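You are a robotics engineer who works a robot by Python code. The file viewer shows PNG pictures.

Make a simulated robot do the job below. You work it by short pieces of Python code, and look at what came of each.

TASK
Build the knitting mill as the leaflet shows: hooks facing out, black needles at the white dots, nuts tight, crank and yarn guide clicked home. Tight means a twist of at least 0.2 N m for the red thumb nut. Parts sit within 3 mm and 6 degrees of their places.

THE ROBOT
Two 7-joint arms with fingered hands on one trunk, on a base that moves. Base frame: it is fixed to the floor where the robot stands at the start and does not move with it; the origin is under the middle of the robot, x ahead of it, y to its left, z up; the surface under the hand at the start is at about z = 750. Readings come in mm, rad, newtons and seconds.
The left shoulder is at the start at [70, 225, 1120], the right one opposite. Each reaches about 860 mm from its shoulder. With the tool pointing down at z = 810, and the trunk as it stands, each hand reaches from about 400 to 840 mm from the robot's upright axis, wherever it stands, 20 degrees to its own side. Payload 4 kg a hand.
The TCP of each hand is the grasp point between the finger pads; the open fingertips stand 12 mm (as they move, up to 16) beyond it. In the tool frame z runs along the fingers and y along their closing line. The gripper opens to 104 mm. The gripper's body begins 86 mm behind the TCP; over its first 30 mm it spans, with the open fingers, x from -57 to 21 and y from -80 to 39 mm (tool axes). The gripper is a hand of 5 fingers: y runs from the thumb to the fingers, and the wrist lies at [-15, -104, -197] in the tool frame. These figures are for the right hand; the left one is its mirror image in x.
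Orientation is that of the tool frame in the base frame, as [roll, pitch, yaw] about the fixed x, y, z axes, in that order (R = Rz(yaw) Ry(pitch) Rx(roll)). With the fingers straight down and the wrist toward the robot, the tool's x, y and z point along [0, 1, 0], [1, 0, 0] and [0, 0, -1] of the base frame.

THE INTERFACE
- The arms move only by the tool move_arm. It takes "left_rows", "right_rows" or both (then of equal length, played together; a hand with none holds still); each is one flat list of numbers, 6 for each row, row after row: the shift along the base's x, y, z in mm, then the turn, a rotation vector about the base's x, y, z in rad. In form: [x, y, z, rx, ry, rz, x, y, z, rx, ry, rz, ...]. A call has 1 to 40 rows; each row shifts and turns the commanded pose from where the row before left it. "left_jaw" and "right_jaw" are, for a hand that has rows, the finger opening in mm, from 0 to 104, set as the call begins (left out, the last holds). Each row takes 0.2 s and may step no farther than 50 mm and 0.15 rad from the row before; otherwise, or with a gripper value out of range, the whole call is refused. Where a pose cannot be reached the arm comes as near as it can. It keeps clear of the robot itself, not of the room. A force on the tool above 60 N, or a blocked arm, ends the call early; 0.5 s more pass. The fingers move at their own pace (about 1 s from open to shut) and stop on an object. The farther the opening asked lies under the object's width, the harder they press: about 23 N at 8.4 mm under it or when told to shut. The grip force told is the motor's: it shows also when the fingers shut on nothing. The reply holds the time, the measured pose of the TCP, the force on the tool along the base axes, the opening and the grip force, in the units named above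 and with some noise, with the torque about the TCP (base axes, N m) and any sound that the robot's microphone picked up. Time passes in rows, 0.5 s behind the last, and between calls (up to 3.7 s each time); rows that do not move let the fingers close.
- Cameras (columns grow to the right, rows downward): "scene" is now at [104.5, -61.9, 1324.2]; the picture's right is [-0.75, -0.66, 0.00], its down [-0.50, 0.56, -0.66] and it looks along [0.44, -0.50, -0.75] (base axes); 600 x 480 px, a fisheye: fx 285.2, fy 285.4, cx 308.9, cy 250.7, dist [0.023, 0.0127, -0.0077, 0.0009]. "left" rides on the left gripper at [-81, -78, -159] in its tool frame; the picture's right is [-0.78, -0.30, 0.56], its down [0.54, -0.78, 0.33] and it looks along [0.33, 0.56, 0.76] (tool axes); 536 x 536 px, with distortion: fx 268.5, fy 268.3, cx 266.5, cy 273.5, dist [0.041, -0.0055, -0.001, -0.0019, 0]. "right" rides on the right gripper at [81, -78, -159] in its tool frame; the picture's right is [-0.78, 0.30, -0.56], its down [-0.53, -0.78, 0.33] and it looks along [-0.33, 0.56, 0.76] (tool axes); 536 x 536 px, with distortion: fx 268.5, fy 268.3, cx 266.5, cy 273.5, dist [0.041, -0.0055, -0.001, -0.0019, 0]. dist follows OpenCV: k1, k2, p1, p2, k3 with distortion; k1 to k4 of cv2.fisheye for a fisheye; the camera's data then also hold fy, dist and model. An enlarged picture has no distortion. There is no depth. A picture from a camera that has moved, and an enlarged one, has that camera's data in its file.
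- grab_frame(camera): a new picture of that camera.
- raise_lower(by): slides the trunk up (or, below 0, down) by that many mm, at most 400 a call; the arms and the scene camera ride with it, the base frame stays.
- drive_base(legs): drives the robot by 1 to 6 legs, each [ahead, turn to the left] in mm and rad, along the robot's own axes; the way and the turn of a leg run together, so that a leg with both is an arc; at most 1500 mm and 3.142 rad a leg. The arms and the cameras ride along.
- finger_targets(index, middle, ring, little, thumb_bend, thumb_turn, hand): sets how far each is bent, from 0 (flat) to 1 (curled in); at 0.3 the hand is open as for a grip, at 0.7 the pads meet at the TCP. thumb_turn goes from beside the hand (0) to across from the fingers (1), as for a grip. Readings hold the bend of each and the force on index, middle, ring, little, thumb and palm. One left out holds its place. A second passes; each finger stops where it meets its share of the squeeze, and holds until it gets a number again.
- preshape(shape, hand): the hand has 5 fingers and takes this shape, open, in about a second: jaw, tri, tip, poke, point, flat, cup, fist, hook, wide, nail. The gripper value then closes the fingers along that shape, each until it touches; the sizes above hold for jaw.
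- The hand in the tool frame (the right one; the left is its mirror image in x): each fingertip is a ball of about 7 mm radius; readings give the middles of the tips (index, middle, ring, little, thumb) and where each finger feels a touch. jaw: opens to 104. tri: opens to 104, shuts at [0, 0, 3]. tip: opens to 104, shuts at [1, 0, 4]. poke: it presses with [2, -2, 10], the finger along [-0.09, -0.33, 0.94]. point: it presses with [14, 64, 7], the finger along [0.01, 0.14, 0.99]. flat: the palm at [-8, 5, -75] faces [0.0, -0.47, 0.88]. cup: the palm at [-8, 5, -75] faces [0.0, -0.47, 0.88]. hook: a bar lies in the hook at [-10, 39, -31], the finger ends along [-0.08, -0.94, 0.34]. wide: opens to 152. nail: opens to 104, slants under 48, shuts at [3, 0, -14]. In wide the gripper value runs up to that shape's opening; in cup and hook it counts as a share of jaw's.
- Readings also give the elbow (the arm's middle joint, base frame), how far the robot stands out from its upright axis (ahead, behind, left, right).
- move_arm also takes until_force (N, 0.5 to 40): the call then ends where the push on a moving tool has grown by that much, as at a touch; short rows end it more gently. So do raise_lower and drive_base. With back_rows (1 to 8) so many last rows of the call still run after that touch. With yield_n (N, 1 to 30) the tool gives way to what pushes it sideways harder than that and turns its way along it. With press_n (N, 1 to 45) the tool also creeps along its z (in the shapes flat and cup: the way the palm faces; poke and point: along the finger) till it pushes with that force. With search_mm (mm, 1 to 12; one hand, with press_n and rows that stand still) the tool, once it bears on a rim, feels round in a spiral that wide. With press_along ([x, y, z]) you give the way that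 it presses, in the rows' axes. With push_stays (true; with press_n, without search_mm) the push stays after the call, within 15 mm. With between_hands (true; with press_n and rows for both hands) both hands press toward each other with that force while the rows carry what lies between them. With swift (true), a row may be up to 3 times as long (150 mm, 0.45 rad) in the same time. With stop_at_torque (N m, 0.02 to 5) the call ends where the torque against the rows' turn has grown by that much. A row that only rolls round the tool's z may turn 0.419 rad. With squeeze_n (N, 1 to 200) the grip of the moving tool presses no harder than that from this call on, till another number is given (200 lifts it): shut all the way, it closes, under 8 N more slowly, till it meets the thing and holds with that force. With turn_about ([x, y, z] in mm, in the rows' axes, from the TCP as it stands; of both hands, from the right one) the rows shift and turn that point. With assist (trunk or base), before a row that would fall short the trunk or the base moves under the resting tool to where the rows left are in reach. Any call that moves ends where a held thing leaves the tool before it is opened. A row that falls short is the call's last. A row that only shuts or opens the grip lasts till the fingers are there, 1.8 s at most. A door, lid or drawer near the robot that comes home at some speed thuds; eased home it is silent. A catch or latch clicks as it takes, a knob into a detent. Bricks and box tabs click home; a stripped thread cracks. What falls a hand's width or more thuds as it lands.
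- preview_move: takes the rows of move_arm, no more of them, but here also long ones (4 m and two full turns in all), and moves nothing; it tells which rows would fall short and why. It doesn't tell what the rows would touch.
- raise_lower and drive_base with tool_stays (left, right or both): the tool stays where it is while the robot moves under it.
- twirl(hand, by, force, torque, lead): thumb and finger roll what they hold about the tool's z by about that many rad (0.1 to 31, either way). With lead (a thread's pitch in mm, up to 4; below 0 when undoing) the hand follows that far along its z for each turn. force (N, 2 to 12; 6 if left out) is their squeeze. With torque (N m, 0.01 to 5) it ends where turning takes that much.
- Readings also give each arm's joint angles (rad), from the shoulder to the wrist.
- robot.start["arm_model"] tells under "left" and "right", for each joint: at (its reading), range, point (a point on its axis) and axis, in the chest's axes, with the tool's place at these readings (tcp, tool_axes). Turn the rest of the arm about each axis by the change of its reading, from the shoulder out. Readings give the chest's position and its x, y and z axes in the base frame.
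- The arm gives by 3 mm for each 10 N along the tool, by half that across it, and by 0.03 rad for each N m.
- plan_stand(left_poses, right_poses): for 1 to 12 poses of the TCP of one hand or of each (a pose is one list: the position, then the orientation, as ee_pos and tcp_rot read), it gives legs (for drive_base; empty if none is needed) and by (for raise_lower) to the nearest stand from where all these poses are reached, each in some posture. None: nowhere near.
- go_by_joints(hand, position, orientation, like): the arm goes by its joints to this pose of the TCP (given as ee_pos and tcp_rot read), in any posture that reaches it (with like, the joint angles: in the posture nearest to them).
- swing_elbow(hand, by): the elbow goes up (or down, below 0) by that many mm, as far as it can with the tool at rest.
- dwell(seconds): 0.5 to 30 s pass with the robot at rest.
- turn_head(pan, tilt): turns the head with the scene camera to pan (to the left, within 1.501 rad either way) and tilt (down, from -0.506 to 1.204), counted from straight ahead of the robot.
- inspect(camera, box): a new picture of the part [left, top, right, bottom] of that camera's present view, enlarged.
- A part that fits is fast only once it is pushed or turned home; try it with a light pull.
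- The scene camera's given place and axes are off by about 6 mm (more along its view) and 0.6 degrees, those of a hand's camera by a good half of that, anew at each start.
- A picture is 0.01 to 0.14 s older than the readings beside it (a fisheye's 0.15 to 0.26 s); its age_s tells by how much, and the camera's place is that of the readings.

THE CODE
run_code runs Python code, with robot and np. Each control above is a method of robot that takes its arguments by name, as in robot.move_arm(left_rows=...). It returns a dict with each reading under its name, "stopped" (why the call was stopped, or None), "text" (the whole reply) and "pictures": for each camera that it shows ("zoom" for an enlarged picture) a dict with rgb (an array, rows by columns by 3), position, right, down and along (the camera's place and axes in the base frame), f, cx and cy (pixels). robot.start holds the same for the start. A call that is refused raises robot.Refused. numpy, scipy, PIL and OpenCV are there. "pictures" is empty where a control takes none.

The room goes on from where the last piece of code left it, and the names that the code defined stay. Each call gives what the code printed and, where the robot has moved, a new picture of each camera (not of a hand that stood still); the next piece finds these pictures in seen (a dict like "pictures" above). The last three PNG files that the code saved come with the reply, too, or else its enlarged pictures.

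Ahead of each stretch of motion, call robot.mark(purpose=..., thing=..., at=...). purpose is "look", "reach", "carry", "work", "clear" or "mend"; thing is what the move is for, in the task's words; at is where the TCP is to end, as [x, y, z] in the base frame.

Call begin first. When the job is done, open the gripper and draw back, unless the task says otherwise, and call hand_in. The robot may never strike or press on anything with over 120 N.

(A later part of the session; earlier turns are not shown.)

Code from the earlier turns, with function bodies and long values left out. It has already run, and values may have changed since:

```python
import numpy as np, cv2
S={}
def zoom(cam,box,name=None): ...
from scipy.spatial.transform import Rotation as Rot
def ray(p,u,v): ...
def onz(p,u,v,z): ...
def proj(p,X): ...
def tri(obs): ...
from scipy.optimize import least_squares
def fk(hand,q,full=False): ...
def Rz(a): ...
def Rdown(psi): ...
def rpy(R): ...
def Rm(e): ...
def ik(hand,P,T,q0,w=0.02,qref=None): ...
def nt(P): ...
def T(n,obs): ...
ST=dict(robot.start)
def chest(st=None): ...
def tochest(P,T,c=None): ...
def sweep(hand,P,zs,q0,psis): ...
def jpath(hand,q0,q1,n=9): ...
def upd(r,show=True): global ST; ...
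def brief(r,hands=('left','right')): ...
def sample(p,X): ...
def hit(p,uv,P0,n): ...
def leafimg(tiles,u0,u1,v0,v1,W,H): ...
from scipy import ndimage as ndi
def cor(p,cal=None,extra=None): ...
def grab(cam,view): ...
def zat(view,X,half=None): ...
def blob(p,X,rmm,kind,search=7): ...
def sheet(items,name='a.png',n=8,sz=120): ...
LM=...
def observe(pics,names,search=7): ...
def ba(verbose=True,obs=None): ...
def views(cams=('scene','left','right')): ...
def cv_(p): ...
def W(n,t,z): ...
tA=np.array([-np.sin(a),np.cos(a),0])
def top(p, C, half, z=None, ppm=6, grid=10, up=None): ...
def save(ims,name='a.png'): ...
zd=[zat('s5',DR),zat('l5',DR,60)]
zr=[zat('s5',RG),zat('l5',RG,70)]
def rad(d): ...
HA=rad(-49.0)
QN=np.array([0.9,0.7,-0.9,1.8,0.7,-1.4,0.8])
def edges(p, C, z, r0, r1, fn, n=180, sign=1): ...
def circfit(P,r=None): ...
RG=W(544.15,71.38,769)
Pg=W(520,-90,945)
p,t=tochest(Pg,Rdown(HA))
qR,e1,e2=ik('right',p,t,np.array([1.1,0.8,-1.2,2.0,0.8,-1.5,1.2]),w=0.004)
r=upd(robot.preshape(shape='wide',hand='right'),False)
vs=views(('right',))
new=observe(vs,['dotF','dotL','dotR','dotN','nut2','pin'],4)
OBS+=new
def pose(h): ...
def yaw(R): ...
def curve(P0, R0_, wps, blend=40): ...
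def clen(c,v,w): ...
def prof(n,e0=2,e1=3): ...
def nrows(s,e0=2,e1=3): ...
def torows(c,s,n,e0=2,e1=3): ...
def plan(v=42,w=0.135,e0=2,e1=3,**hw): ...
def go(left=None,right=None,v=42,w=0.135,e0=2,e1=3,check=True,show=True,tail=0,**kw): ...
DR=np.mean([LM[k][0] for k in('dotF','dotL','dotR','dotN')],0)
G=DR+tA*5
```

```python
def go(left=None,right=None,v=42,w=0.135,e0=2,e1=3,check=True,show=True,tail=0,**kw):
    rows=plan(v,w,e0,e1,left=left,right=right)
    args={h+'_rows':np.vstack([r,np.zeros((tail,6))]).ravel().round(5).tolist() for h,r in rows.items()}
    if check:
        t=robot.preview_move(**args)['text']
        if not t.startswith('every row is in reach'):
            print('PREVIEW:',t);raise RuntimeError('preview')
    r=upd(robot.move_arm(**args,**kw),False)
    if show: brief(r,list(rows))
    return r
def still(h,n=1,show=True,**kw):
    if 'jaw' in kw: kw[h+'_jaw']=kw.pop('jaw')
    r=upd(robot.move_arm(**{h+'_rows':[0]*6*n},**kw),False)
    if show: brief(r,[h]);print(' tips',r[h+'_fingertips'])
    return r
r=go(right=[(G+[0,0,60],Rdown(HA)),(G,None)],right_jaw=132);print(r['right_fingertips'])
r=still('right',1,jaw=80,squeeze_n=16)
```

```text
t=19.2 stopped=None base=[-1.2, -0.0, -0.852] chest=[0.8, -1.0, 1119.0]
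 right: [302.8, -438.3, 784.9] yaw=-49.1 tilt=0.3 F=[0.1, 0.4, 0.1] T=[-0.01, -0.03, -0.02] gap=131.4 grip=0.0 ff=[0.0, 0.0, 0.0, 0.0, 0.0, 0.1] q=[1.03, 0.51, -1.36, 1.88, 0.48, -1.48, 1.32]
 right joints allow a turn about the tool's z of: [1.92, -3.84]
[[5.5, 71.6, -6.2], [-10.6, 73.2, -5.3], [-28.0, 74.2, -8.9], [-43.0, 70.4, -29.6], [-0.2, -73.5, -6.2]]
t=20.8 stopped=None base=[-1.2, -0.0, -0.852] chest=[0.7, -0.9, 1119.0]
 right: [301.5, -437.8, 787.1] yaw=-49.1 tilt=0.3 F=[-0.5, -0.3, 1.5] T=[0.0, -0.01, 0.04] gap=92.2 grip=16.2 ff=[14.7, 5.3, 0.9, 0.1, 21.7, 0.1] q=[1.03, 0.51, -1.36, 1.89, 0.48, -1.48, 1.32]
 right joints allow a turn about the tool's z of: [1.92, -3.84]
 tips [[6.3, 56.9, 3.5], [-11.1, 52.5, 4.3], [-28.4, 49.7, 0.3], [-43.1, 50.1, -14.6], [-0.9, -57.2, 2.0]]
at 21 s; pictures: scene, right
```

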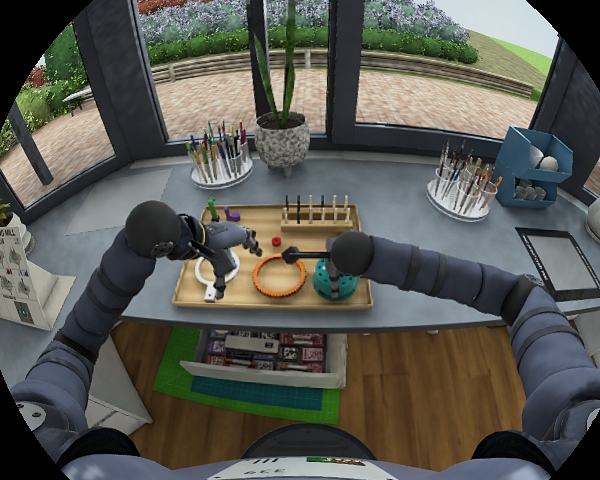

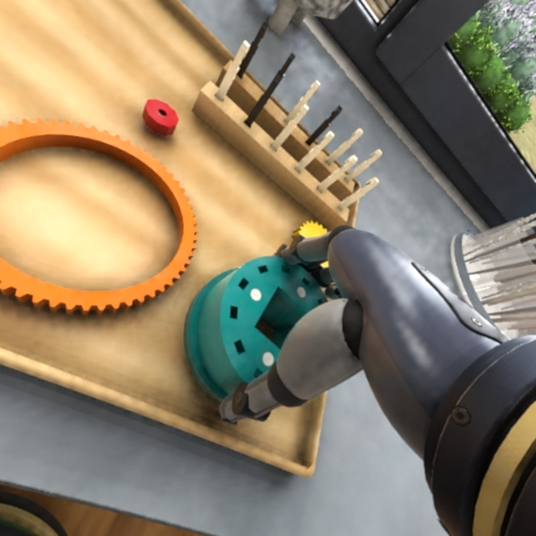

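```python
vs=views(('right',));v=vs[0]
new=observe(vs,['dotF','dotL','dotN','nut2'],8)
for n,z,u,vv in new:
    X=onz(cor(z),u,vv,LM[n][0][2]);print(n,X,X-LM[n][0])
S['rack1']=zat(v,W(750,35,800),55);S['rack2']=zat(v,W(750,-65,800),55)
save([S['rack1']['rgb'],S['rack2']['rgb']],'b.png')
print(robot.dwell.__doc__ if hasattr(robot.dwell,'__doc__') else '')
print(r['text'])
```

```text
dotF [ 312.26 -462.84  806.94] [-1.15  3.36  0.  ]
dotL [ 322.4  -423.68  806.93] [-0.98  2.92  0.  ]
dotN [ 283.21 -413.6   806.94] [-0.57  3.06  0.  ]
nut2 [ 492.45 -433.68  771.4 ] [-1.05  1.34  0.  ]
None
time_s: 20.8
left_ee_pos: [393.2, -254.6, 900.7]
left_tcp_rot: [3.141, -0.003, 0.213]
left_ft_force: [-0.5, 0.0, -0.3]
left_mean force: [-0.12, -0.19, 0.1]
left_wrist_torque: [0.01, 0.0, -0.05]
left_finger_gap: 103.6
left_grip_force: 0.1
left_shape: jaw
left_bend: [0.3, 0.3, 0.3, 0.3, 0.3, 0.97]
left_finger forces: [0.0, 0.0, 0.0, 0.0, 0.0, 0.0]
left_fingertips: [[-6.6, 58.5, 3.2], [11.4, 59.0, 4.3], [27.5, 60.3, -0.1], [42.8, 56.5, -18.7], [-0.1, -58.6, 2.5]]
left_joint angles: [0.665, 0.661, -0.592, 2.3, 0.806, -1.663, 0.517]
left_elbow: [479.0, 89.0, 918.6]
right_ee_pos: [301.5, -437.8, 787.1]
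right_tcp_rot: [3.14, 0.005, 0.714]
right_ft_force: [-0.5, -0.3, 1.5]
right_mean force: [-0.19, -0.1, 1.04]
right_wrist_torque: [0.0, -0.01, 0.04]
right_finger_gap: 92.2
right_grip_force: 16.2
right_shape: wide
right_bend: [0.33, 0.34, 0.37, 0.38, 0.35, 0.97]
right_finger forces: [14.7, 5.3, 0.9, 0.1, 21.7, 0.1]
right_fingertips: [[6.3, 56.9, 3.5], [-11.1, 52.5, 4.3], [-28.4, 49.7, 0.3], [-43.1, 50.1, -14.6], [-0.9, -57.2, 2.0]]
right_touch: [[7.5, 47.2, -17.5], [-10.8, 48.6, 4.0], [-25.9, 44.7, -0.7], -, [1.3, -47.5, -18.2]]
right_joint angles: [1.028, 0.506, -1.36, 1.887, 0.478, -1.484, 1.316]
right_elbow: [-62.8, -490.0, 969.5]
right joints allow a turn about the tool's z of: [1.92, -3.84]
trunk travel left (down, up): [-615.0, 325.0]
robot x, y, heading: [-1.2, -0.0, -0.852]
stands out: [604.0, 270.0, 496.0, 435.0]
chest position: [0.7, -0.9, 1119.0]
chest axes: [[0.6572, -0.7537, 0.0], [0.7537, 0.6572, -0.0001], [0.0001, 0.0, 1.0]]
head pan, tilt: [0.002, 0.85]
at 21 s; pictures: a.png, b.png
```

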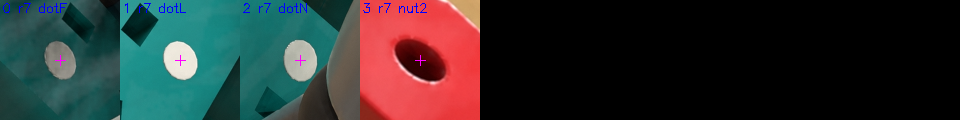

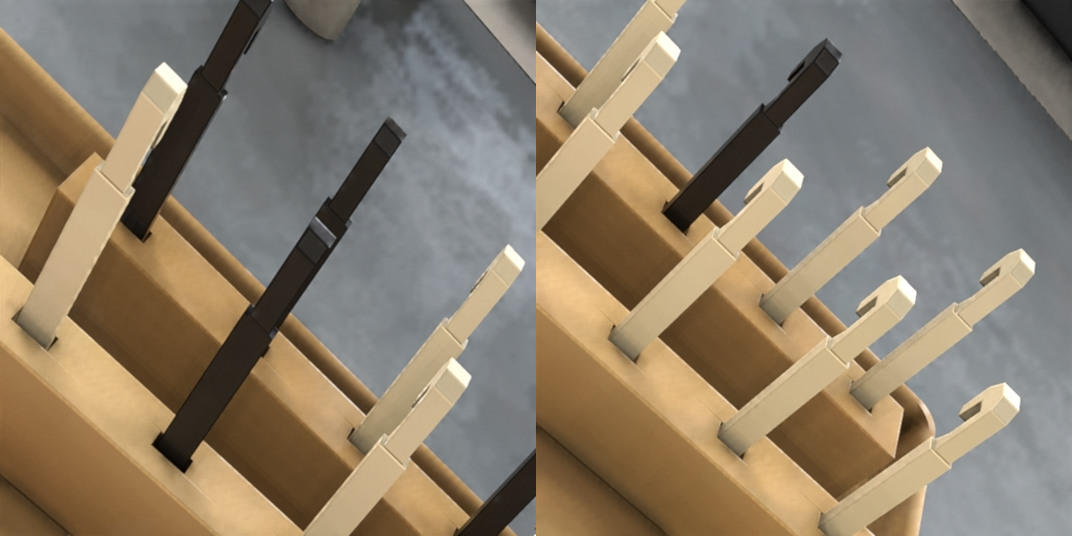

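```python
OBS+=[o for o in new if o[0]=='nut2']
DOT_T={}
P,R=pose('right')
for n,z,u,vv in new[:3]: DOT_T[n]=R.T@(onz(cor(z),u,vv,LM[n][0][2])-P)
print(DOT_T)
robot.mark(purpose='reach',thing='ring gear',at=[RG[0],RG[1],760])
r=upd(robot.preshape(shape='wide',hand='left'),False)
robot.mark(purpose='carry',thing='drum',at=W(470,-230,960).tolist())
YL=HA-rad(28)
r=go(right=[(P+[0,0,90],None),(W(470,-230,960),None)],e0=4)
print(r['right_fingertips'],r['right_touch'])
robot.mark(purpose='reach',thing='ring gear',at=[RG[0],RG[1],760])
GL=RG-Rdown(YL)[:,0]*2;GL[2]=800
r=go(left=[(GL+[0,0,40],Rdown(YL)),(GL,None)],left_jaw=146);print(r['left_fingertips'])
```

```text
{'dotF': array([ -8.37,  26.  , -19.76]), 'dotL': array([ 24.94,   3.05, -19.95]), 'dotN': array([  1.93, -30.23, -19.9 ])}
t=24.1 stopped=None base=[-1.2, -0.0, -0.852] chest=[0.7, -1.4, 1119.3]
 right: [137.6, -504.2, 962.3] yaw=-49.1 tilt=0.2 F=[0.1, -0.1, -3.1] T=[0.05, -0.03, 0.02] gap=99.9 grip=16.2 ff=[12.2, 4.2, 1.4, 0.1, 18.0, 0.0] q=[1.2, 1.08, -1.0, 2.3, 1.01, -1.59, 1.08]
 right joints allow a turn about the tool's z of: [1.92, -4.014]
[[4.2, 53.7, 4.5], [-10.6, 51.9, 4.2], [-26.6, 48.9, 1.1], [-42.5, 49.3, -15.2], [-0.9, -57.2, 2.0]] [[5.2, 45.0, -15.9], [-11.4, 47.3, 5.4], [-26.7, 44.4, 0.5], None, [-0.3, -50.8, -12.7]]
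t=25.9 stopped=None base=[-1.2, -0.0, -0.852] chest=[0.7, -1.6, 1119.3]
 left: [411.2, -363.0, 799.7] yaw=-76.9 tilt=0.2 F=[-0.2, -0.2, -0.6] T=[0.01, 0.0, 0.01] gap=146.4 grip=0.1 ff=[0.1, 0.0, 0.1, 0.0, 0.1, 0.0] q=[0.66, 0.45, -0.78, 1.85, 0.57, -1.37, 0.4]
 left joints allow a turn about the tool's z of: [3.316, -1.222]
[[-6.3, 79.8, -11.7], [11.3, 80.2, -10.7], [27.2, 81.1, -14.1], [45.1, 76.4, -34.7], [-0.3, -81.0, -12.7]]
at 26 s; pictures: scene, right, left
```

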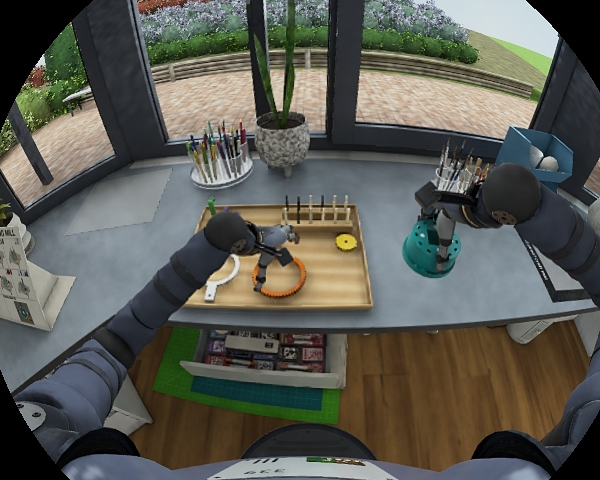

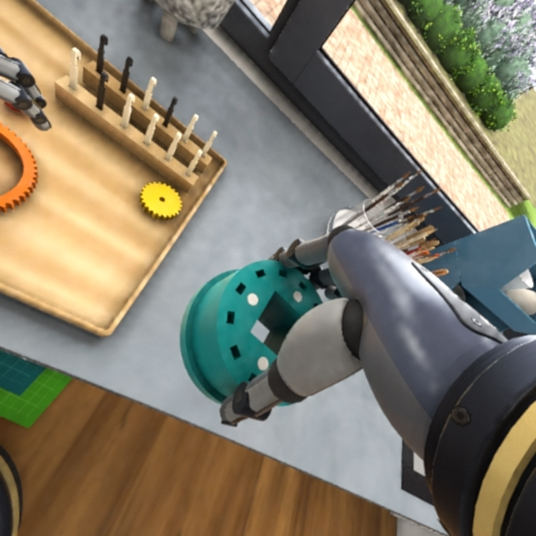

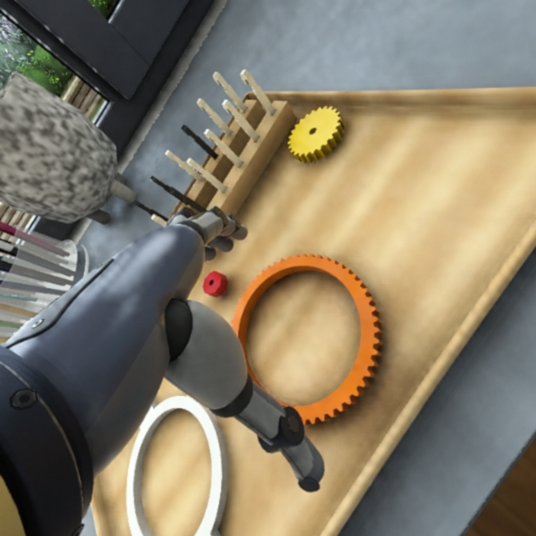

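```python
def circ(c,r,n=60,a0=0,a1=2*np.pi):
    a=np.linspace(a0,a1,n,endpoint=False)+(a1-a0)/n/2
    return np.array(c,float)+np.stack([r*np.cos(a),r*np.sin(a),0*a],1),np.stack([-np.sin(a),np.cos(a),0*a],1)
def seg(A,B,n=6,m=0.15):
    A=np.array(A,float);B=np.array(B,float);s=np.linspace(m,1-m,n)[:,None]
    return A+(B-A)*s,np.tile((B-A)/np.linalg.norm(B-A),(n,1))
def cat(L): return np.vstack([l[0] for l in L]),np.vstack([l[1] for l in L])
def rect(c,a,b,ang=0,n=4):
    R=Rz(ang);q=[np.array(c,float)+R@np.array([x*a/2,y*b/2,0]) for x,y in[(1,1),(-1,1),(-1,-1),(1,-1)]]
    return cat([seg(q[i],q[(i+1)%4],n) for i in range(4)])
def xf(m,P,R): return m[0]@R.T+P,m[1]@R.T
def edgefit(pics,model,x0,sig,search=(3,1.5,0.7,0.5),mask=None,ming=2.0,verbose=True):
    # pics: corrected pictures; model(x,i)->(pts,tangents); sig: prior sd of each parameter
    x0=np.array(x0,float);x=x0.copy();sig=np.array(sig,float)
    ims=[ndi.gaussian_filter(np.sqrt(p['rgb'].astype(np.float32)+4)*16,(0.8,0.8,0)) for p in pics]
    for sm in search:
        D=[]
        for i,p in enumerate(pics):
            X,Tn=model(x,i);uv=proj(p,X);t=proj(p,X+Tn*0.2)-uv;t/=np.linalg.norm(t,axis=1)[:,None]+1e-9;nr=np.stack([-t[:,1],t[:,0]],1)
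            sc=p['f']/np.median((X-p['position'])@p['along']);K=max(2.5,sm*sc);s=np.linspace(-K,K,int(K*6)|1);ds=s[1]-s[0]
            pr=0
            for o in(-1.5,0,1.5):
                g=(uv[:,None]+t[:,None]*o+nr[:,None]*s[None,:,None]).astype(np.float32);pr=pr+cv2.remap(ims[i],g[...,0],g[...,1],cv2.INTER_LINEAR)/3
            G=np.linalg.norm(ndi.gaussian_filter1d(pr,0.6/ds,axis=1,order=1,mode='nearest'),axis=2)/ds
            k=(G*np.exp(-0.5*(s/K/0.9)**2)).argmax(1);r_=np.arange(len(k))
            for _ in range(3):
                k=np.clip(k,1,len(s)-2);k=k+(G[r_,k+1]>G[r_,k])*1-(G[r_,k-1]>np.maximum(G[r_,k],G[r_,k+1]))*1
            H,W_=p['rgb'].shape[:2];e=uv+nr*s[k][:,None]
            ok=(G[r_,k]>ming)&(k>0)&(k<len(s)-1)&(e[:,0]>3)&(e[:,0]<W_-4)&(e[:,1]>3)&(e[:,1]<H-4)
            if mask: ok&=mask(p,e,X)
            D.append((e,nr,ok,sc))
        def res(x): return np.concatenate([(((proj(p,model(x,i)[0])-d[0])*d[1]).sum(1)/d[3])[d[2]] for i,(p,d) in enumerate(zip(pics,D))])
        fs=max(0.08,sm/6)
        def f(x):
            r=res(x)/fs;return np.r_[np.sign(r)*np.sqrt(np.log1p(r*r)),(x-x0)/sig]
        s_=least_squares(f,x,x_scale=np.minimum(sig,1));x=s_.x
    r=res(x);sd=np.sqrt(np.diag(np.linalg.pinv(s_.jac.T@s_.jac)))
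    if verbose: print('fit',x,'sd',sd,'n',len(r),'inl',int((abs(r)<0.2).sum()))
    return x
def draw(p,X,col=(255,0,255),k=1):
    im=np.ascontiguousarray(p['rgb']).copy()
    if k!=1: im=cv2.resize(im,None,fx=k,fy=k,interpolation=cv2.INTER_CUBIC)
    for u,v in np.atleast_2d(proj(p,X)):
        if abs(u)<5000 and abs(v)<5000: cv2.circle(im,(int(round(((u+.5)*k-.5)*8)),int(round(((v+.5)*k-.5)*8))),8,col,-1,cv2.LINE_AA,3)
    return im
def drummodel(rs=39.7,a=5,b=7.7,sq=36.4,ro=48.5,rd=28.8):
    L=[circ([0,0,0],ro,72),rect([0,0,0],sq,sq,0,10)]
    for k in range(12): L.append(rect(Rz(k*np.pi/6)@[rs,0,0],a,b,k*np.pi/6,3))
    for k in range(4): L.append(circ(Rz(k*np.pi/2)@[rd,0,0],4,10))
    return cat(L)
pz=[cv_(z) for z in zd]
x=edgefit(pz,lambda x,i:xf(drummodel(*x[4:]),x[:3],Rz(rad(x[3]))),[*DR,-59.1,39.7,5,7.7,36.4,48.5,28.8],[3,3,3,3,1,1,1,1,1,1],search=(1.5,.7,.5))
DM=drummodel(*x[4:]);DPAR=x[4:]
vs=views(('left','right'));print(vs)
new=observe(vs,['nut2','pin'],4)
def drumfit(v,P0,R0_):
    z=cor(zat(v,P0+[0,0,-8],75))
    m=lambda x,i:xf(DM,x[:3],Rot.from_rotvec(rad(x[3:])).as_matrix()@R0_)
    x=edgefit([z],m,[*P0,0,0,0],[5,5,5,5,5,5],search=(4,3,2,1,.6,.5))
    return x[:3],Rot.from_rotvec(rad(x[3:])).as_matrix()@R0_,draw(z,m(x,0)[0])
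P,R=pose('right')
Pd,Rd,im=drumfit(vs[1],P+R@[-3.2,-2.1,-15.5],Rz(rad(-59.1)));print(R.T@(Pd-P),Rd[:,2]);save([im],'b.png')
z=cor(zat(vs[0],RG,100));x=edgefit([z],lambda x,i:circ([x[0],x[1],x[2]],54.37,90),RG,[3,3,3]);print(RG)
```

```text
fit [ 298.58 -441.56  806.55  -59.06   39.82    4.95    7.54   36.63   48.72   28.9 ] sd [0.01 0.02 0.02 0.01 0.01 0.02 0.02 0.02 0.01 0.03] n 592 inl 572
['l8', 'r8']
fit [ 131.93 -505.22  975.54    0.12   -2.7    -0.08] sd [0.01 0.06 0.08 0.05 0.07 0.03] n 187 inl 166
[ -4.47  -3.74 -14.72] [-0.05 -0.    1.  ]
fit [ 412.36 -363.62  768.26] sd [0.02 0.02 0.05] n 85 inl 66
[ 410.87 -363.85  769.  ]
at 26 s; pictures: a.png, b.png
```

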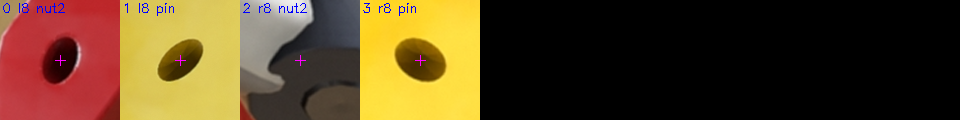

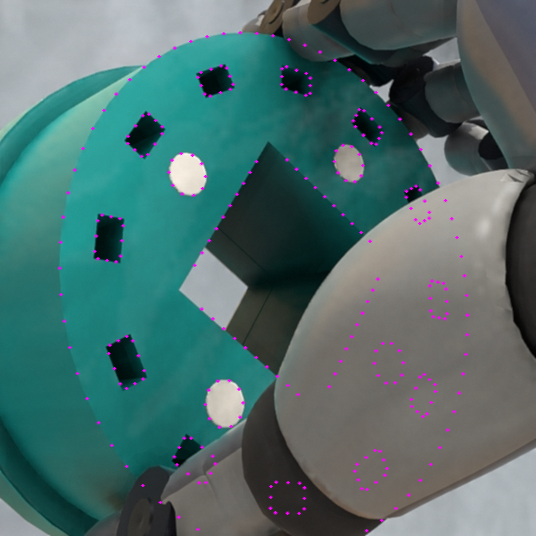

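```python
OBS+=[o for i,o in enumerate(new) if i!=2]
P,R=pose('left')
r=go(left=[([412.6,-363.0,760.0],Rdown(YL))],v=16)
r=still('left',1,jaw=118,squeeze_n=14);print(r['left_touch'])
```

```text
t=27.1 stopped=None base=[-1.2, -0.0, -0.852] chest=[0.8, -1.3, 1119.3]
 left: [411.2, -363.0, 759.2] yaw=-76.9 tilt=0.3 F=[-0.4, 0.4, -0.3] T=[0.0, 0.03, 0.03] gap=146.4 grip=0.0 ff=[0.0, 0.0, 0.0, 0.0, 0.1, 0.0] q=[0.61, 0.44, -0.8, 1.79, 0.52, -1.28, 0.38]
 left joints allow a turn about the tool's z of: [3.142, -1.571]
t=28.2 stopped=None base=[-1.2, -0.0, -0.852] chest=[0.5, -1.1, 1119.3]
 left: [412.4, -363.7, 761.2] yaw=-76.9 tilt=0.2 F=[0.4, -0.7, 2.6] T=[-0.17, -0.02, 0.02] gap=123.3 grip=7.9 ff=[5.0, 2.3, 1.5, 0.0, 7.0, 0.0] q=[0.61, 0.44, -0.8, 1.79, 0.52, -1.28, 0.38]
 left joints allow a turn about the tool's z of: [3.142, -1.571]
 tips [[-6.5, 68.4, -2.4], [10.5, 68.8, -1.9], [28.2, 63.5, -1.4], [42.9, 60.2, -21.2], [0.0, -72.4, -4.5]]
[[-6.1, 62.5, -6.5], [8.1, 70.9, 4.6], [26.0, 56.9, -3.5], None, [-0.4, -66.3, -6.7]]
at 28 s; pictures: scene, left
```

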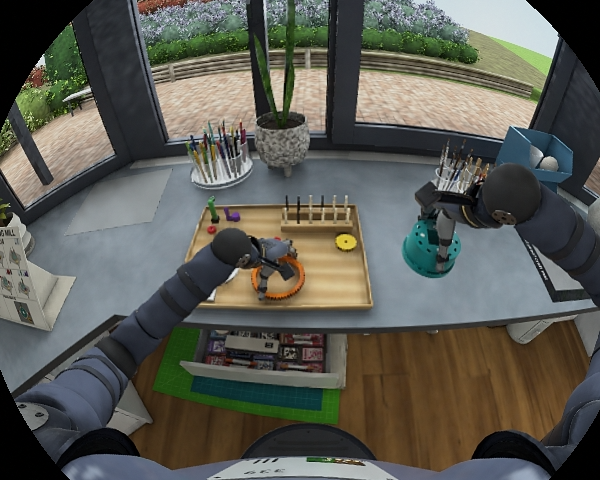

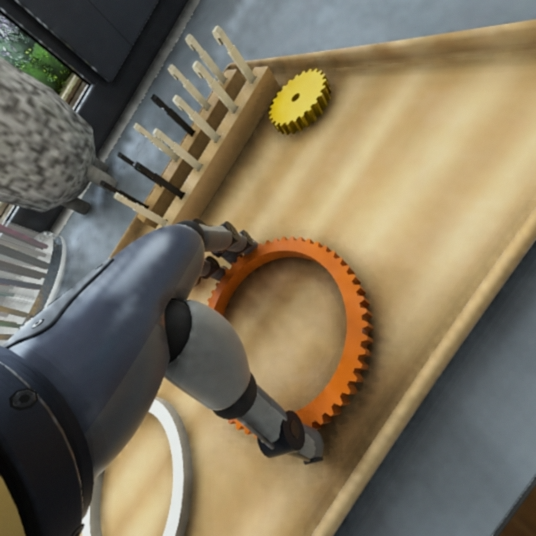

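```python
robot.mark(purpose='carry',thing='ring gear',at=W(470,200,950).tolist())
P,R=pose('left')
r=go(left=[(P+[0,0,45],None)],v=10);print(r['left_fingertips'],r['left_touch'])
```

```text
t=30.1 stopped=None base=[-1.2, -0.0, -0.852] chest=[0.8, -1.5, 1119.3]
 left: [411.2, -362.8, 804.7] yaw=-77.0 tilt=0.2 F=[-0.9, -0.5, 0.2] T=[0.02, 0.01, 0.01] gap=121.7 grip=8.2 ff=[4.9, 1.8, 1.5, 0.1, 7.8, 0.0] q=[0.67, 0.44, -0.78, 1.85, 0.57, -1.39, 0.39]
 left joints allow a turn about the tool's z of: [3.316, -1.222]
[[-6.5, 68.4, -2.4], [10.8, 68.5, -1.4], [27.6, 62.5, -1.1], [42.7, 56.3, -19.4], [0.1, -70.6, -4.8]] [[-6.1, 62.0, -5.0], [9.0, 61.8, -1.0], [26.4, 57.8, -3.1], None, [-0.2, -65.0, -5.8]]
at 30 s; pictures: scene, left
```

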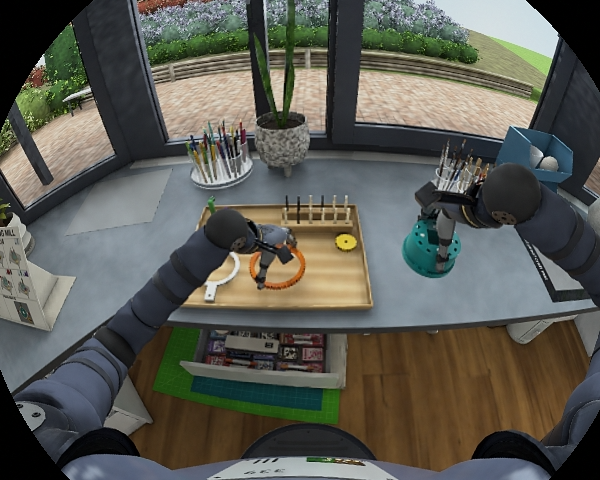

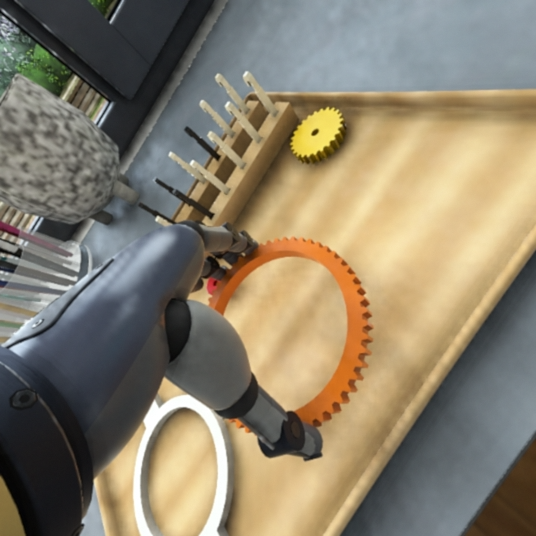

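```python
RINGM=circ([0,0,0],54.37,120)
def fit6(z,M,P0,R0_,sig=[5,5,5,5,5,5],search=(4,3,2,1,.6,.5),**k):
    zs=z if isinstance(z,list) else [z]
    m=lambda x,i:xf(M,x[:3],Rot.from_rotvec(rad(x[3:])).as_matrix()@R0_)
    x=edgefit(zs,m,[*P0,0,0,0],sig,search=search,**k)
    return x[:3],Rot.from_rotvec(rad(x[3:])).as_matrix()@R0_,np.hstack([draw(q,m(x,0)[0]) for q in zs])
INH={}
def inhand(h,M,rel,half,off=(0,0,0),name=None,v=None,**k):
    v=v or views((h,))[0];P,R=pose(h);P0=P+R@rel[0];R0_=R@rel[1]
    z=cor(zat(v,P0+np.array(off),half));Pd,Rd,im=fit6(z,M,P0,R0_,**k)
    rel=(R.T@(Pd-P),R.T@Rd);print(h,'in hand',rel[0],'world',Pd,'up',(Rd[:,2]*57.3)[:2],'yaw',np.degrees(np.arctan2(Rd[1,0],Rd[0,0])).round(2))
    return rel,im
Pr,Rr=pose('right');INH['drum']=(np.array([-4.47,-3.74,-14.72]),Rr.T@Rd)
P,R=pose('left');INH['ring']=(np.array([1,-0.5,-7.]),R.T@np.eye(3))
v=views(('left',))[0];S['rack3']=zat(v,W(750,-30,800),62);new=observe([v],['pin'],4);OBS+=new
INH['ring'],im1=inhand('left',RINGM,INH['ring'],110,v=v,sig=[5,5,5,4,4,.01])
r=go(left=[(P+[0,0,60],None),(W(470,210,950),Rdown(HA-rad(15)))],v=32)
INH['ring'],im1=inhand('left',RINGM,INH['ring'],110,sig=[5,5,5,4,4,.01],search=(2,1,.6,.5))
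INH['drum'],im2=inhand('right',DM,INH['drum'],75,off=(0,0,-8),search=(2,1,.6,.5))
save([im1,im2])
```

```text
fit [ 410.28 -359.76  810.61    0.42   -0.38   -0.  ] sd [0.04 0.05 0.13 0.09 0.06 0.01] n 82 inl 79
left in hand [-0.2  -3.18 -5.9 ] world [ 410.28 -359.76  810.61] up [-0.38 -0.42] yaw -0.0
t=32.6 stopped=None base=[-1.2, -0.0, -0.852] chest=[-0.3, 0.7, 1118.4]
 left: [465.4, -217.0, 951.5] yaw=-64.0 tilt=0.2 F=[0.3, 0.2, -0.9] T=[0.01, 0.0, 0.0] gap=120.6 grip=9.8 ff=[7.6, 3.3, 3.2, 0.0, 14.0, 0.0] q=[0.73, 0.8, -0.42, 2.28, 0.92, -1.76, 0.61]
 left joints allow a turn about the tool's z of: [3.665, -2.094]
fit [ 464.12 -213.61  955.55    0.4    -0.78   -0.  ] sd [0.06 0.04 0.15 0.11 0.07 0.01] n 81 inl 77
left in hand [ 0.35 -3.59 -4.06] world [ 464.12 -213.61  955.55] up [-1.27 -0.6 ] yaw 13.0
fit [ 131.85 -505.57  974.65    1.44   -1.8    -0.72] sd [0.01 0.05 0.07 0.05 0.06 0.03] n 190 inl 165
right in hand [ -4.97  -3.16 -14.12] world [ 131.85 -505.57  974.65] up [-4.51 -1.51] yaw -59.97
at 33 s; pictures: scene, left, a.png
```

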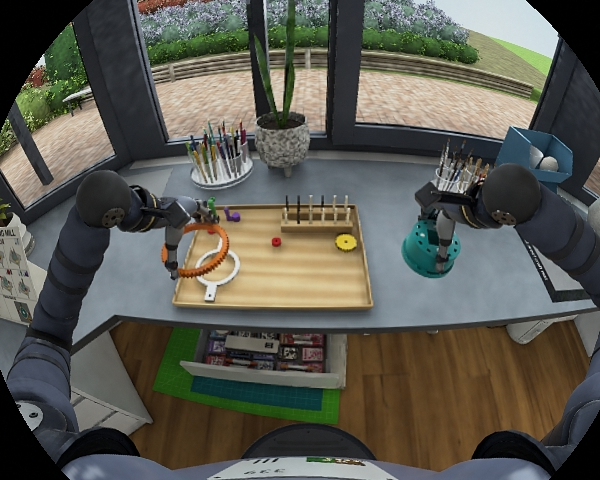

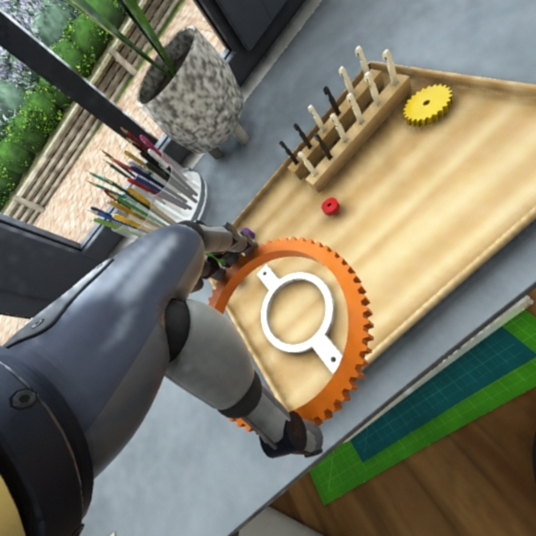

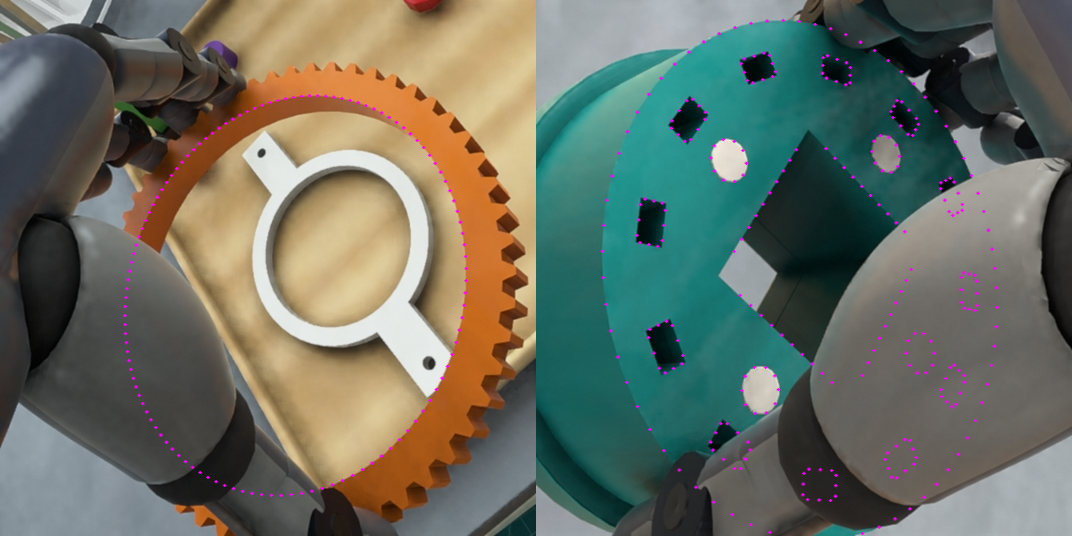

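```python
print(ST['left_fingertips'],ST['left_touch'])
INH['ring'],im1=inhand('left',RINGM,INH['ring'],110,sig=[5,5,5,4,4,.01],search=(2,1,.6,.5))
r=still('left',1,squeeze_n=5);print(r['left_touch'],r['right_touch'],r['right_finger forces'])
INH['ring'],im1=inhand('left',RINGM,INH['ring'],110,sig=[5,5,5,4,4,.01],search=(2,1,.6,.5))
INH['drum'],im2=inhand('right',DM,INH['drum'],75,off=(0,0,-8),search=(2,1,.6,.5))
v=views(('left',))[0];P,R=pose('left')
save([zat(v,P+R@[0,-68,-5],45)['rgb'],zat(v,P+R@[0,68,-5],45)['rgb']])
```

```text
[[-6.5, 68.4, -2.4], [10.8, 68.5, -1.4], [27.6, 62.7, -1.2], [42.7, 55.8, -19.1], [-0.3, -69.9, -3.9]] [[-5.6, 62.8, -3.2], [8.4, 62.5, -0.9], [25.7, 57.8, -3.1], None, [-0.8, -65.2, -5.2]]
fit [ 464.06 -213.54  955.74    0.12    0.03    0.  ] sd [0.06 0.04 0.15 0.11 0.07 0.01] n 81 inl 77
left in hand [ 0.32 -3.68 -4.26] world [ 464.06 -213.54  955.74] up [-1.24 -0.72] yaw 13.0
t=33.3 stopped=None base=[-1.2, -0.0, -0.852] chest=[-0.2, 0.6, 1118.5]
 left: [465.4, -217.0, 949.8] yaw=-64.0 tilt=0.1 F=[-0.3, 0.6, -0.5] T=[0.0, -0.03, 0.0] gap=119.9 grip=4.9 ff=[6.1, 2.5, 3.8, 0.0, 12.0, 0.1] q=[0.73, 0.8, -0.43, 2.28, 0.92, -1.76, 0.61]
 left joints allow a turn about the tool's z of: [3.665, -2.094]
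 tips [[-6.5, 68.4, -2.4], [10.8, 68.5, -1.4], [27.8, 61.3, -0.7], [42.7, 55.8, -19.1], [-0.3, -69.9, -3.9]]
[[-5.8, 62.9, -4.3], [9.1, 63.0, -0.6], [26.5, 58.1, -2.0], None, [-1.2, -65.3, -4.6]] [[6.0, 45.9, -15.2], [-10.9, 48.0, 5.3], [-25.7, 44.0, 0.4], None, [0.0, -49.8, -12.2]] [10.0, 5.2, 1.2, 0.1, 16.3, 0.1]
fit [ 464.32 -213.87  954.64    0.15   -0.21   -0.  ] sd [0.06 0.05 0.16 0.11 0.07 0.01] n 82 inl 77
left in hand [ 0.41 -3.28 -4.85] world [ 464.32 -213.87  954.64] up [-1.4  -0.98] yaw 13.0
fit [ 132.05 -505.76  974.93   -0.06   -0.01    0.05] sd [0.01 0.05 0.07 0.05 0.06 0.03] n 186 inl 164
right in hand [ -4.9   -3.24 -14.09] world [ 132.05 -505.76  974.93] up [-4.52 -1.46] yaw -59.93
at 33 s; pictures: scene, a.png
```

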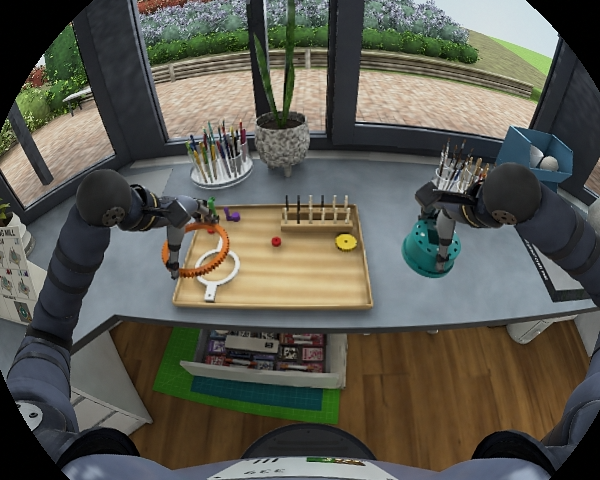

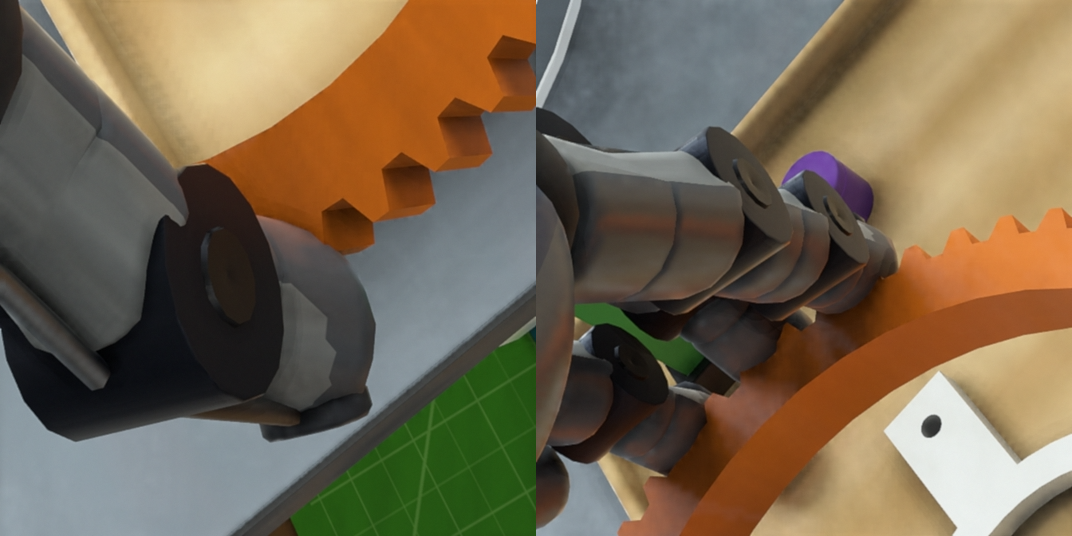

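```python
def wrap(a): return (a+np.pi)%(2*np.pi)-np.pi
def base():
    c,C=chest();return np.array([c[0],c[1],np.arctan2(C[1,0],C[0,0])])
def legs_to(x,y,h):
    b=base();d=np.array([x,y])-b[:2];a=np.arctan2(d[1],d[0])
    return [[0,float(wrap(a-b[2]))],[float(np.linalg.norm(d)),0],[0,float(wrap(h-a))]]
robot.mark(purpose='carry',thing='drum and ring gear',at=[945,725,840])
L=legs_to(350,690,rad(4));print(L)
r=upd(robot.drive_base(legs=L[:1]));print(r['stands out'])
```

```text
[[0, 1.9544746129107766], [773.2479550571084, 0], [0, -1.030973574555059]]
t=38.6 stopped=None base=[-1.2, -0.4, 1.097] chest=[1.1, 0.2, 1118.7]
 left: [27.8, 512.9, 950.1] yaw=47.7 tilt=0.1 F=[-0.1, 0.2, -0.7] T=[-0.02, 0.01, 0.0] gap=121.3 grip=4.9 ff=[5.6, 2.0, 2.9, 0.1, 10.3, 0.0] q=[0.73, 0.8, -0.42, 2.28, 0.92, -1.75, 0.61]
 right: [417.5, 313.9, 961.8] yaw=62.5 tilt=0.2 F=[-0.6, 0.4, -3.8] T=[0.0, 0.03, 0.0] gap=101.2 grip=16.0 ff=[12.3, 4.2, 0.9, 0.0, 16.7, 0.1] q=[1.2, 1.08, -1.0, 2.3, 1.01, -1.59, 1.08]
[554.0, 270.0, 534.0, 581.0]
at 39 s; pictures: scene, right, left
```

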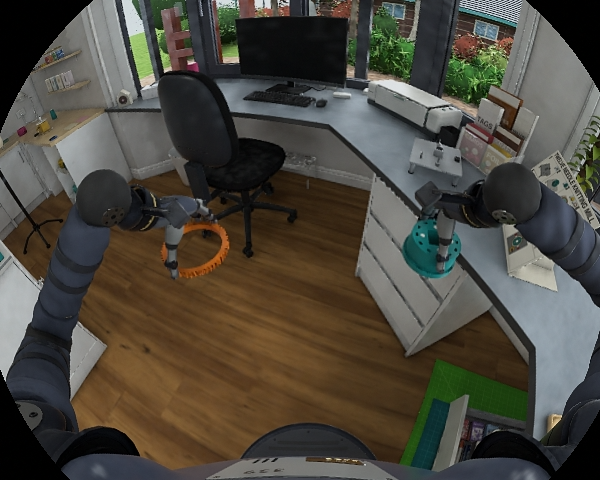

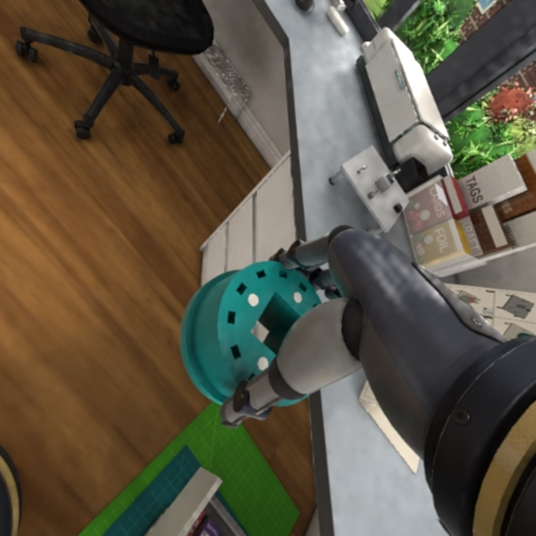

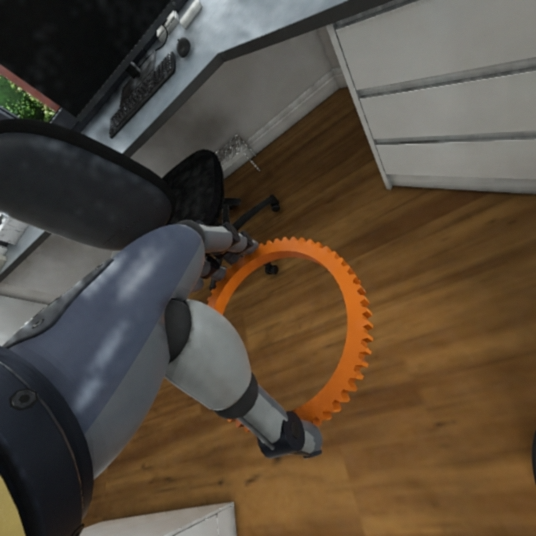

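```python
vs=views();s,l,rr=[cor(S[v]) for v in vs];print(vs)
print('wheels',[onz(s,*uv,0).round() for uv in [(248,255),(292,219),(206,234)]])
print('cabinet left',onz(s,105,347,0),onz(s,75,390,0),onz(l,236,502,0))
for n,uv in dict(top=(185,71),topR=(215,85),right=(238,140),bot=(205,166),left=(158,95)).items():
    print(n,[onz(s,*uv,z).round() for z in (700,850,1000,1100)])
print('bracket',tri([(s,233,160),(l,168,222)]), 'wheel',tri([(s,292,216),(l,275,204)]))
print('top',tri([(s,185,71),(l,0,121)]))
HUB=np.array([950,735,815.])
za=zat(vs[0],HUB);zb=zat(vs[2],HUB);S['st1']=za;S['st2']=zb
save([za['rgb'],zb['rgb']])
INH['ring'],im1=inhand('left',RINGM,INH['ring'],110,sig=[5,5,5,4,4,.01],search=(2,1,.6,.5))
INH['drum'],im2=inhand('right',DM,INH['drum'],75,off=(0,0,-8),search=(2,1,.6,.5))
```

```text
['s16', 'l16', 'r16']
wheels [array([ 237., 1289.,    0.]), array([ 616., 1459.,    0.]), array([  33., 1602.,    0.])]
cabinet left [-759.32 1031.06    0.  ] [-999.98  833.      0.  ] [-729.38 1016.2     0.  ]
top [array([ 290., 3557.,  700.]), array([ 236., 2731.,  850.]), array([ 181., 1904., 1000.]), array([ 145., 1353., 1100.])]
topR [array([ 446., 2573.,  700.]), array([ 354., 1983.,  850.]), array([ 262., 1393., 1000.]), array([ 201.,  999., 1100.])]
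right [array([ 329., 1402.,  700.]), array([ 265., 1093.,  850.]), array([ 202.,  784., 1000.]), array([ 159.,  578., 1100.])]
bot [array([ 132., 1242.,  700.]), array([115., 972., 850.]), array([  99.,  701., 1000.]), array([  88.,  521., 1100.])]
left [array([ -34., 2763.,  700.]), array([ -11., 2127.,  850.]), array([  13., 1491., 1000.]), array([  29., 1067., 1100.])]
bracket (array([ 363.04, 2050.44,  238.64]), array([35.28, 35.28])) wheel (array([ 573.92, 1354.77,  124.94]), array([2.46, 2.46]))
top (array([ 163.63, 1231.8 , 1099.13]), array([34.34, 34.34]))
fit [ 26.49 509.36 962.37  -2.09   1.52   0.  ] sd [0.03 0.05 0.09 0.08 0.14 0.01] n 73 inl 59
left in hand [ -1.4   -3.51 -12.27] world [ 26.49 509.36 962.37] up [2.99 1.29] yaw 124.67
fit [423.7  308.68 974.23  -1.27  -1.4    0.18] sd [0.05 0.02 0.06 0.05 0.06 0.03] n 186 inl 166
right in hand [ -7.94  -1.81 -12.4 ] world [423.7  308.68 974.23] up [ 1.66 -2.47] yaw 51.89
at 39 s; pictures: a.png
```

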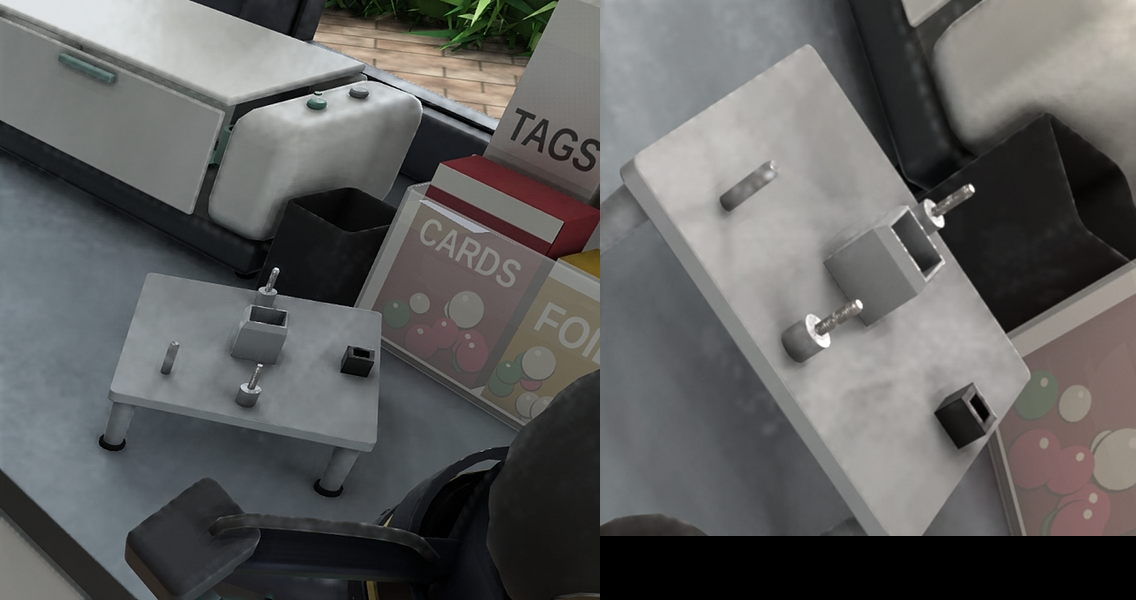

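```python
print(ST['left_fingertips'],ST['left_touch'],ST['right_fingertips'],ST['right_touch'])
INH['ring']=(np.array([0.41,-3.28,-4.85]),pose('left')[1].T)
RINGM2=cat([circ([0,0,0],54.37,120),circ([0,0,-12],54.37,120)])
INH['ring'],im1=inhand('left',RINGM2,INH['ring'],110,sig=[3,3,3,3,3,.01],search=(3,2,1,.6,.5))
r=still('right',1,jaw=70,squeeze_n=24);print(r['right_touch'])
INH['drum'],im2=inhand('right',DM,INH['drum'],75,off=(0,0,-8),search=(2,1,.6,.5))
save([im1,im2])
```

```text
[[-6.5, 68.4, -2.4], [10.6, 67.8, 0.0], [27.8, 61.3, -0.7], [42.7, 55.8, -19.1], [-0.2, -69.8, -4.5]] [[-5.9, 62.6, -4.2], [8.8, 62.6, 0.4], [25.7, 58.1, -2.8], None, [0.0, -64.9, -4.3]] [[6.6, 55.5, 4.1], [-12.4, 51.8, 4.9], [-28.0, 48.5, 0.8], [-42.5, 49.3, -15.2], [-1.1, -59.1, 2.4]] [[6.8, 45.0, -14.4], [-11.4, 47.7, 4.7], [-26.1, 43.5, 1.6], None, [-0.1, -50.1, -12.2]]
fit [ 26.09 509.04 961.6   -1.05   0.91  -0.  ] sd [0.03 0.03 0.07 0.06 0.08 0.01] n 121 inl 82
left in hand [ -1.32  -4.01 -11.5 ] world [ 26.09 509.04 961.6 ] up [0.91 1.05] yaw -0.01
t=39.2 stopped=None base=[-1.2, -0.4, 1.097] chest=[1.0, 0.2, 1118.7]
 right: [417.6, 313.7, 961.7] yaw=62.5 tilt=0.3 F=[0.1, -0.3, -3.6] T=[-0.03, 0.03, 0.01] gap=100.3 grip=23.6 ff=[14.0, 7.2, 2.3, 0.0, 23.6, 0.0] q=[1.2, 1.08, -1.0, 2.3, 1.01, -1.59, 1.08]
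 right joints allow a turn about the tool's z of: [1.92, -4.014]
 tips [[6.4, 52.6, 4.2], [-11.0, 51.9, 4.9], [-28.0, 48.5, 0.8], [-42.5, 49.3, -15.2], [-0.4, -57.0, 2.3]]
[[5.9, 45.6, -15.1], [-11.5, 48.2, 5.4], [-26.2, 44.2, 1.2], None, [0.1, -49.4, -12.2]]
fit [424.2  309.39 974.23   0.74   1.    -0.19] sd [0.05 0.02 0.07 0.06 0.05 0.03] n 191 inl 167
right in hand [ -7.91  -0.81 -12.48] world [424.2  309.39 974.23] up [ 2.55 -3.16] yaw 51.69
at 39 s; pictures: scene, a.png
```

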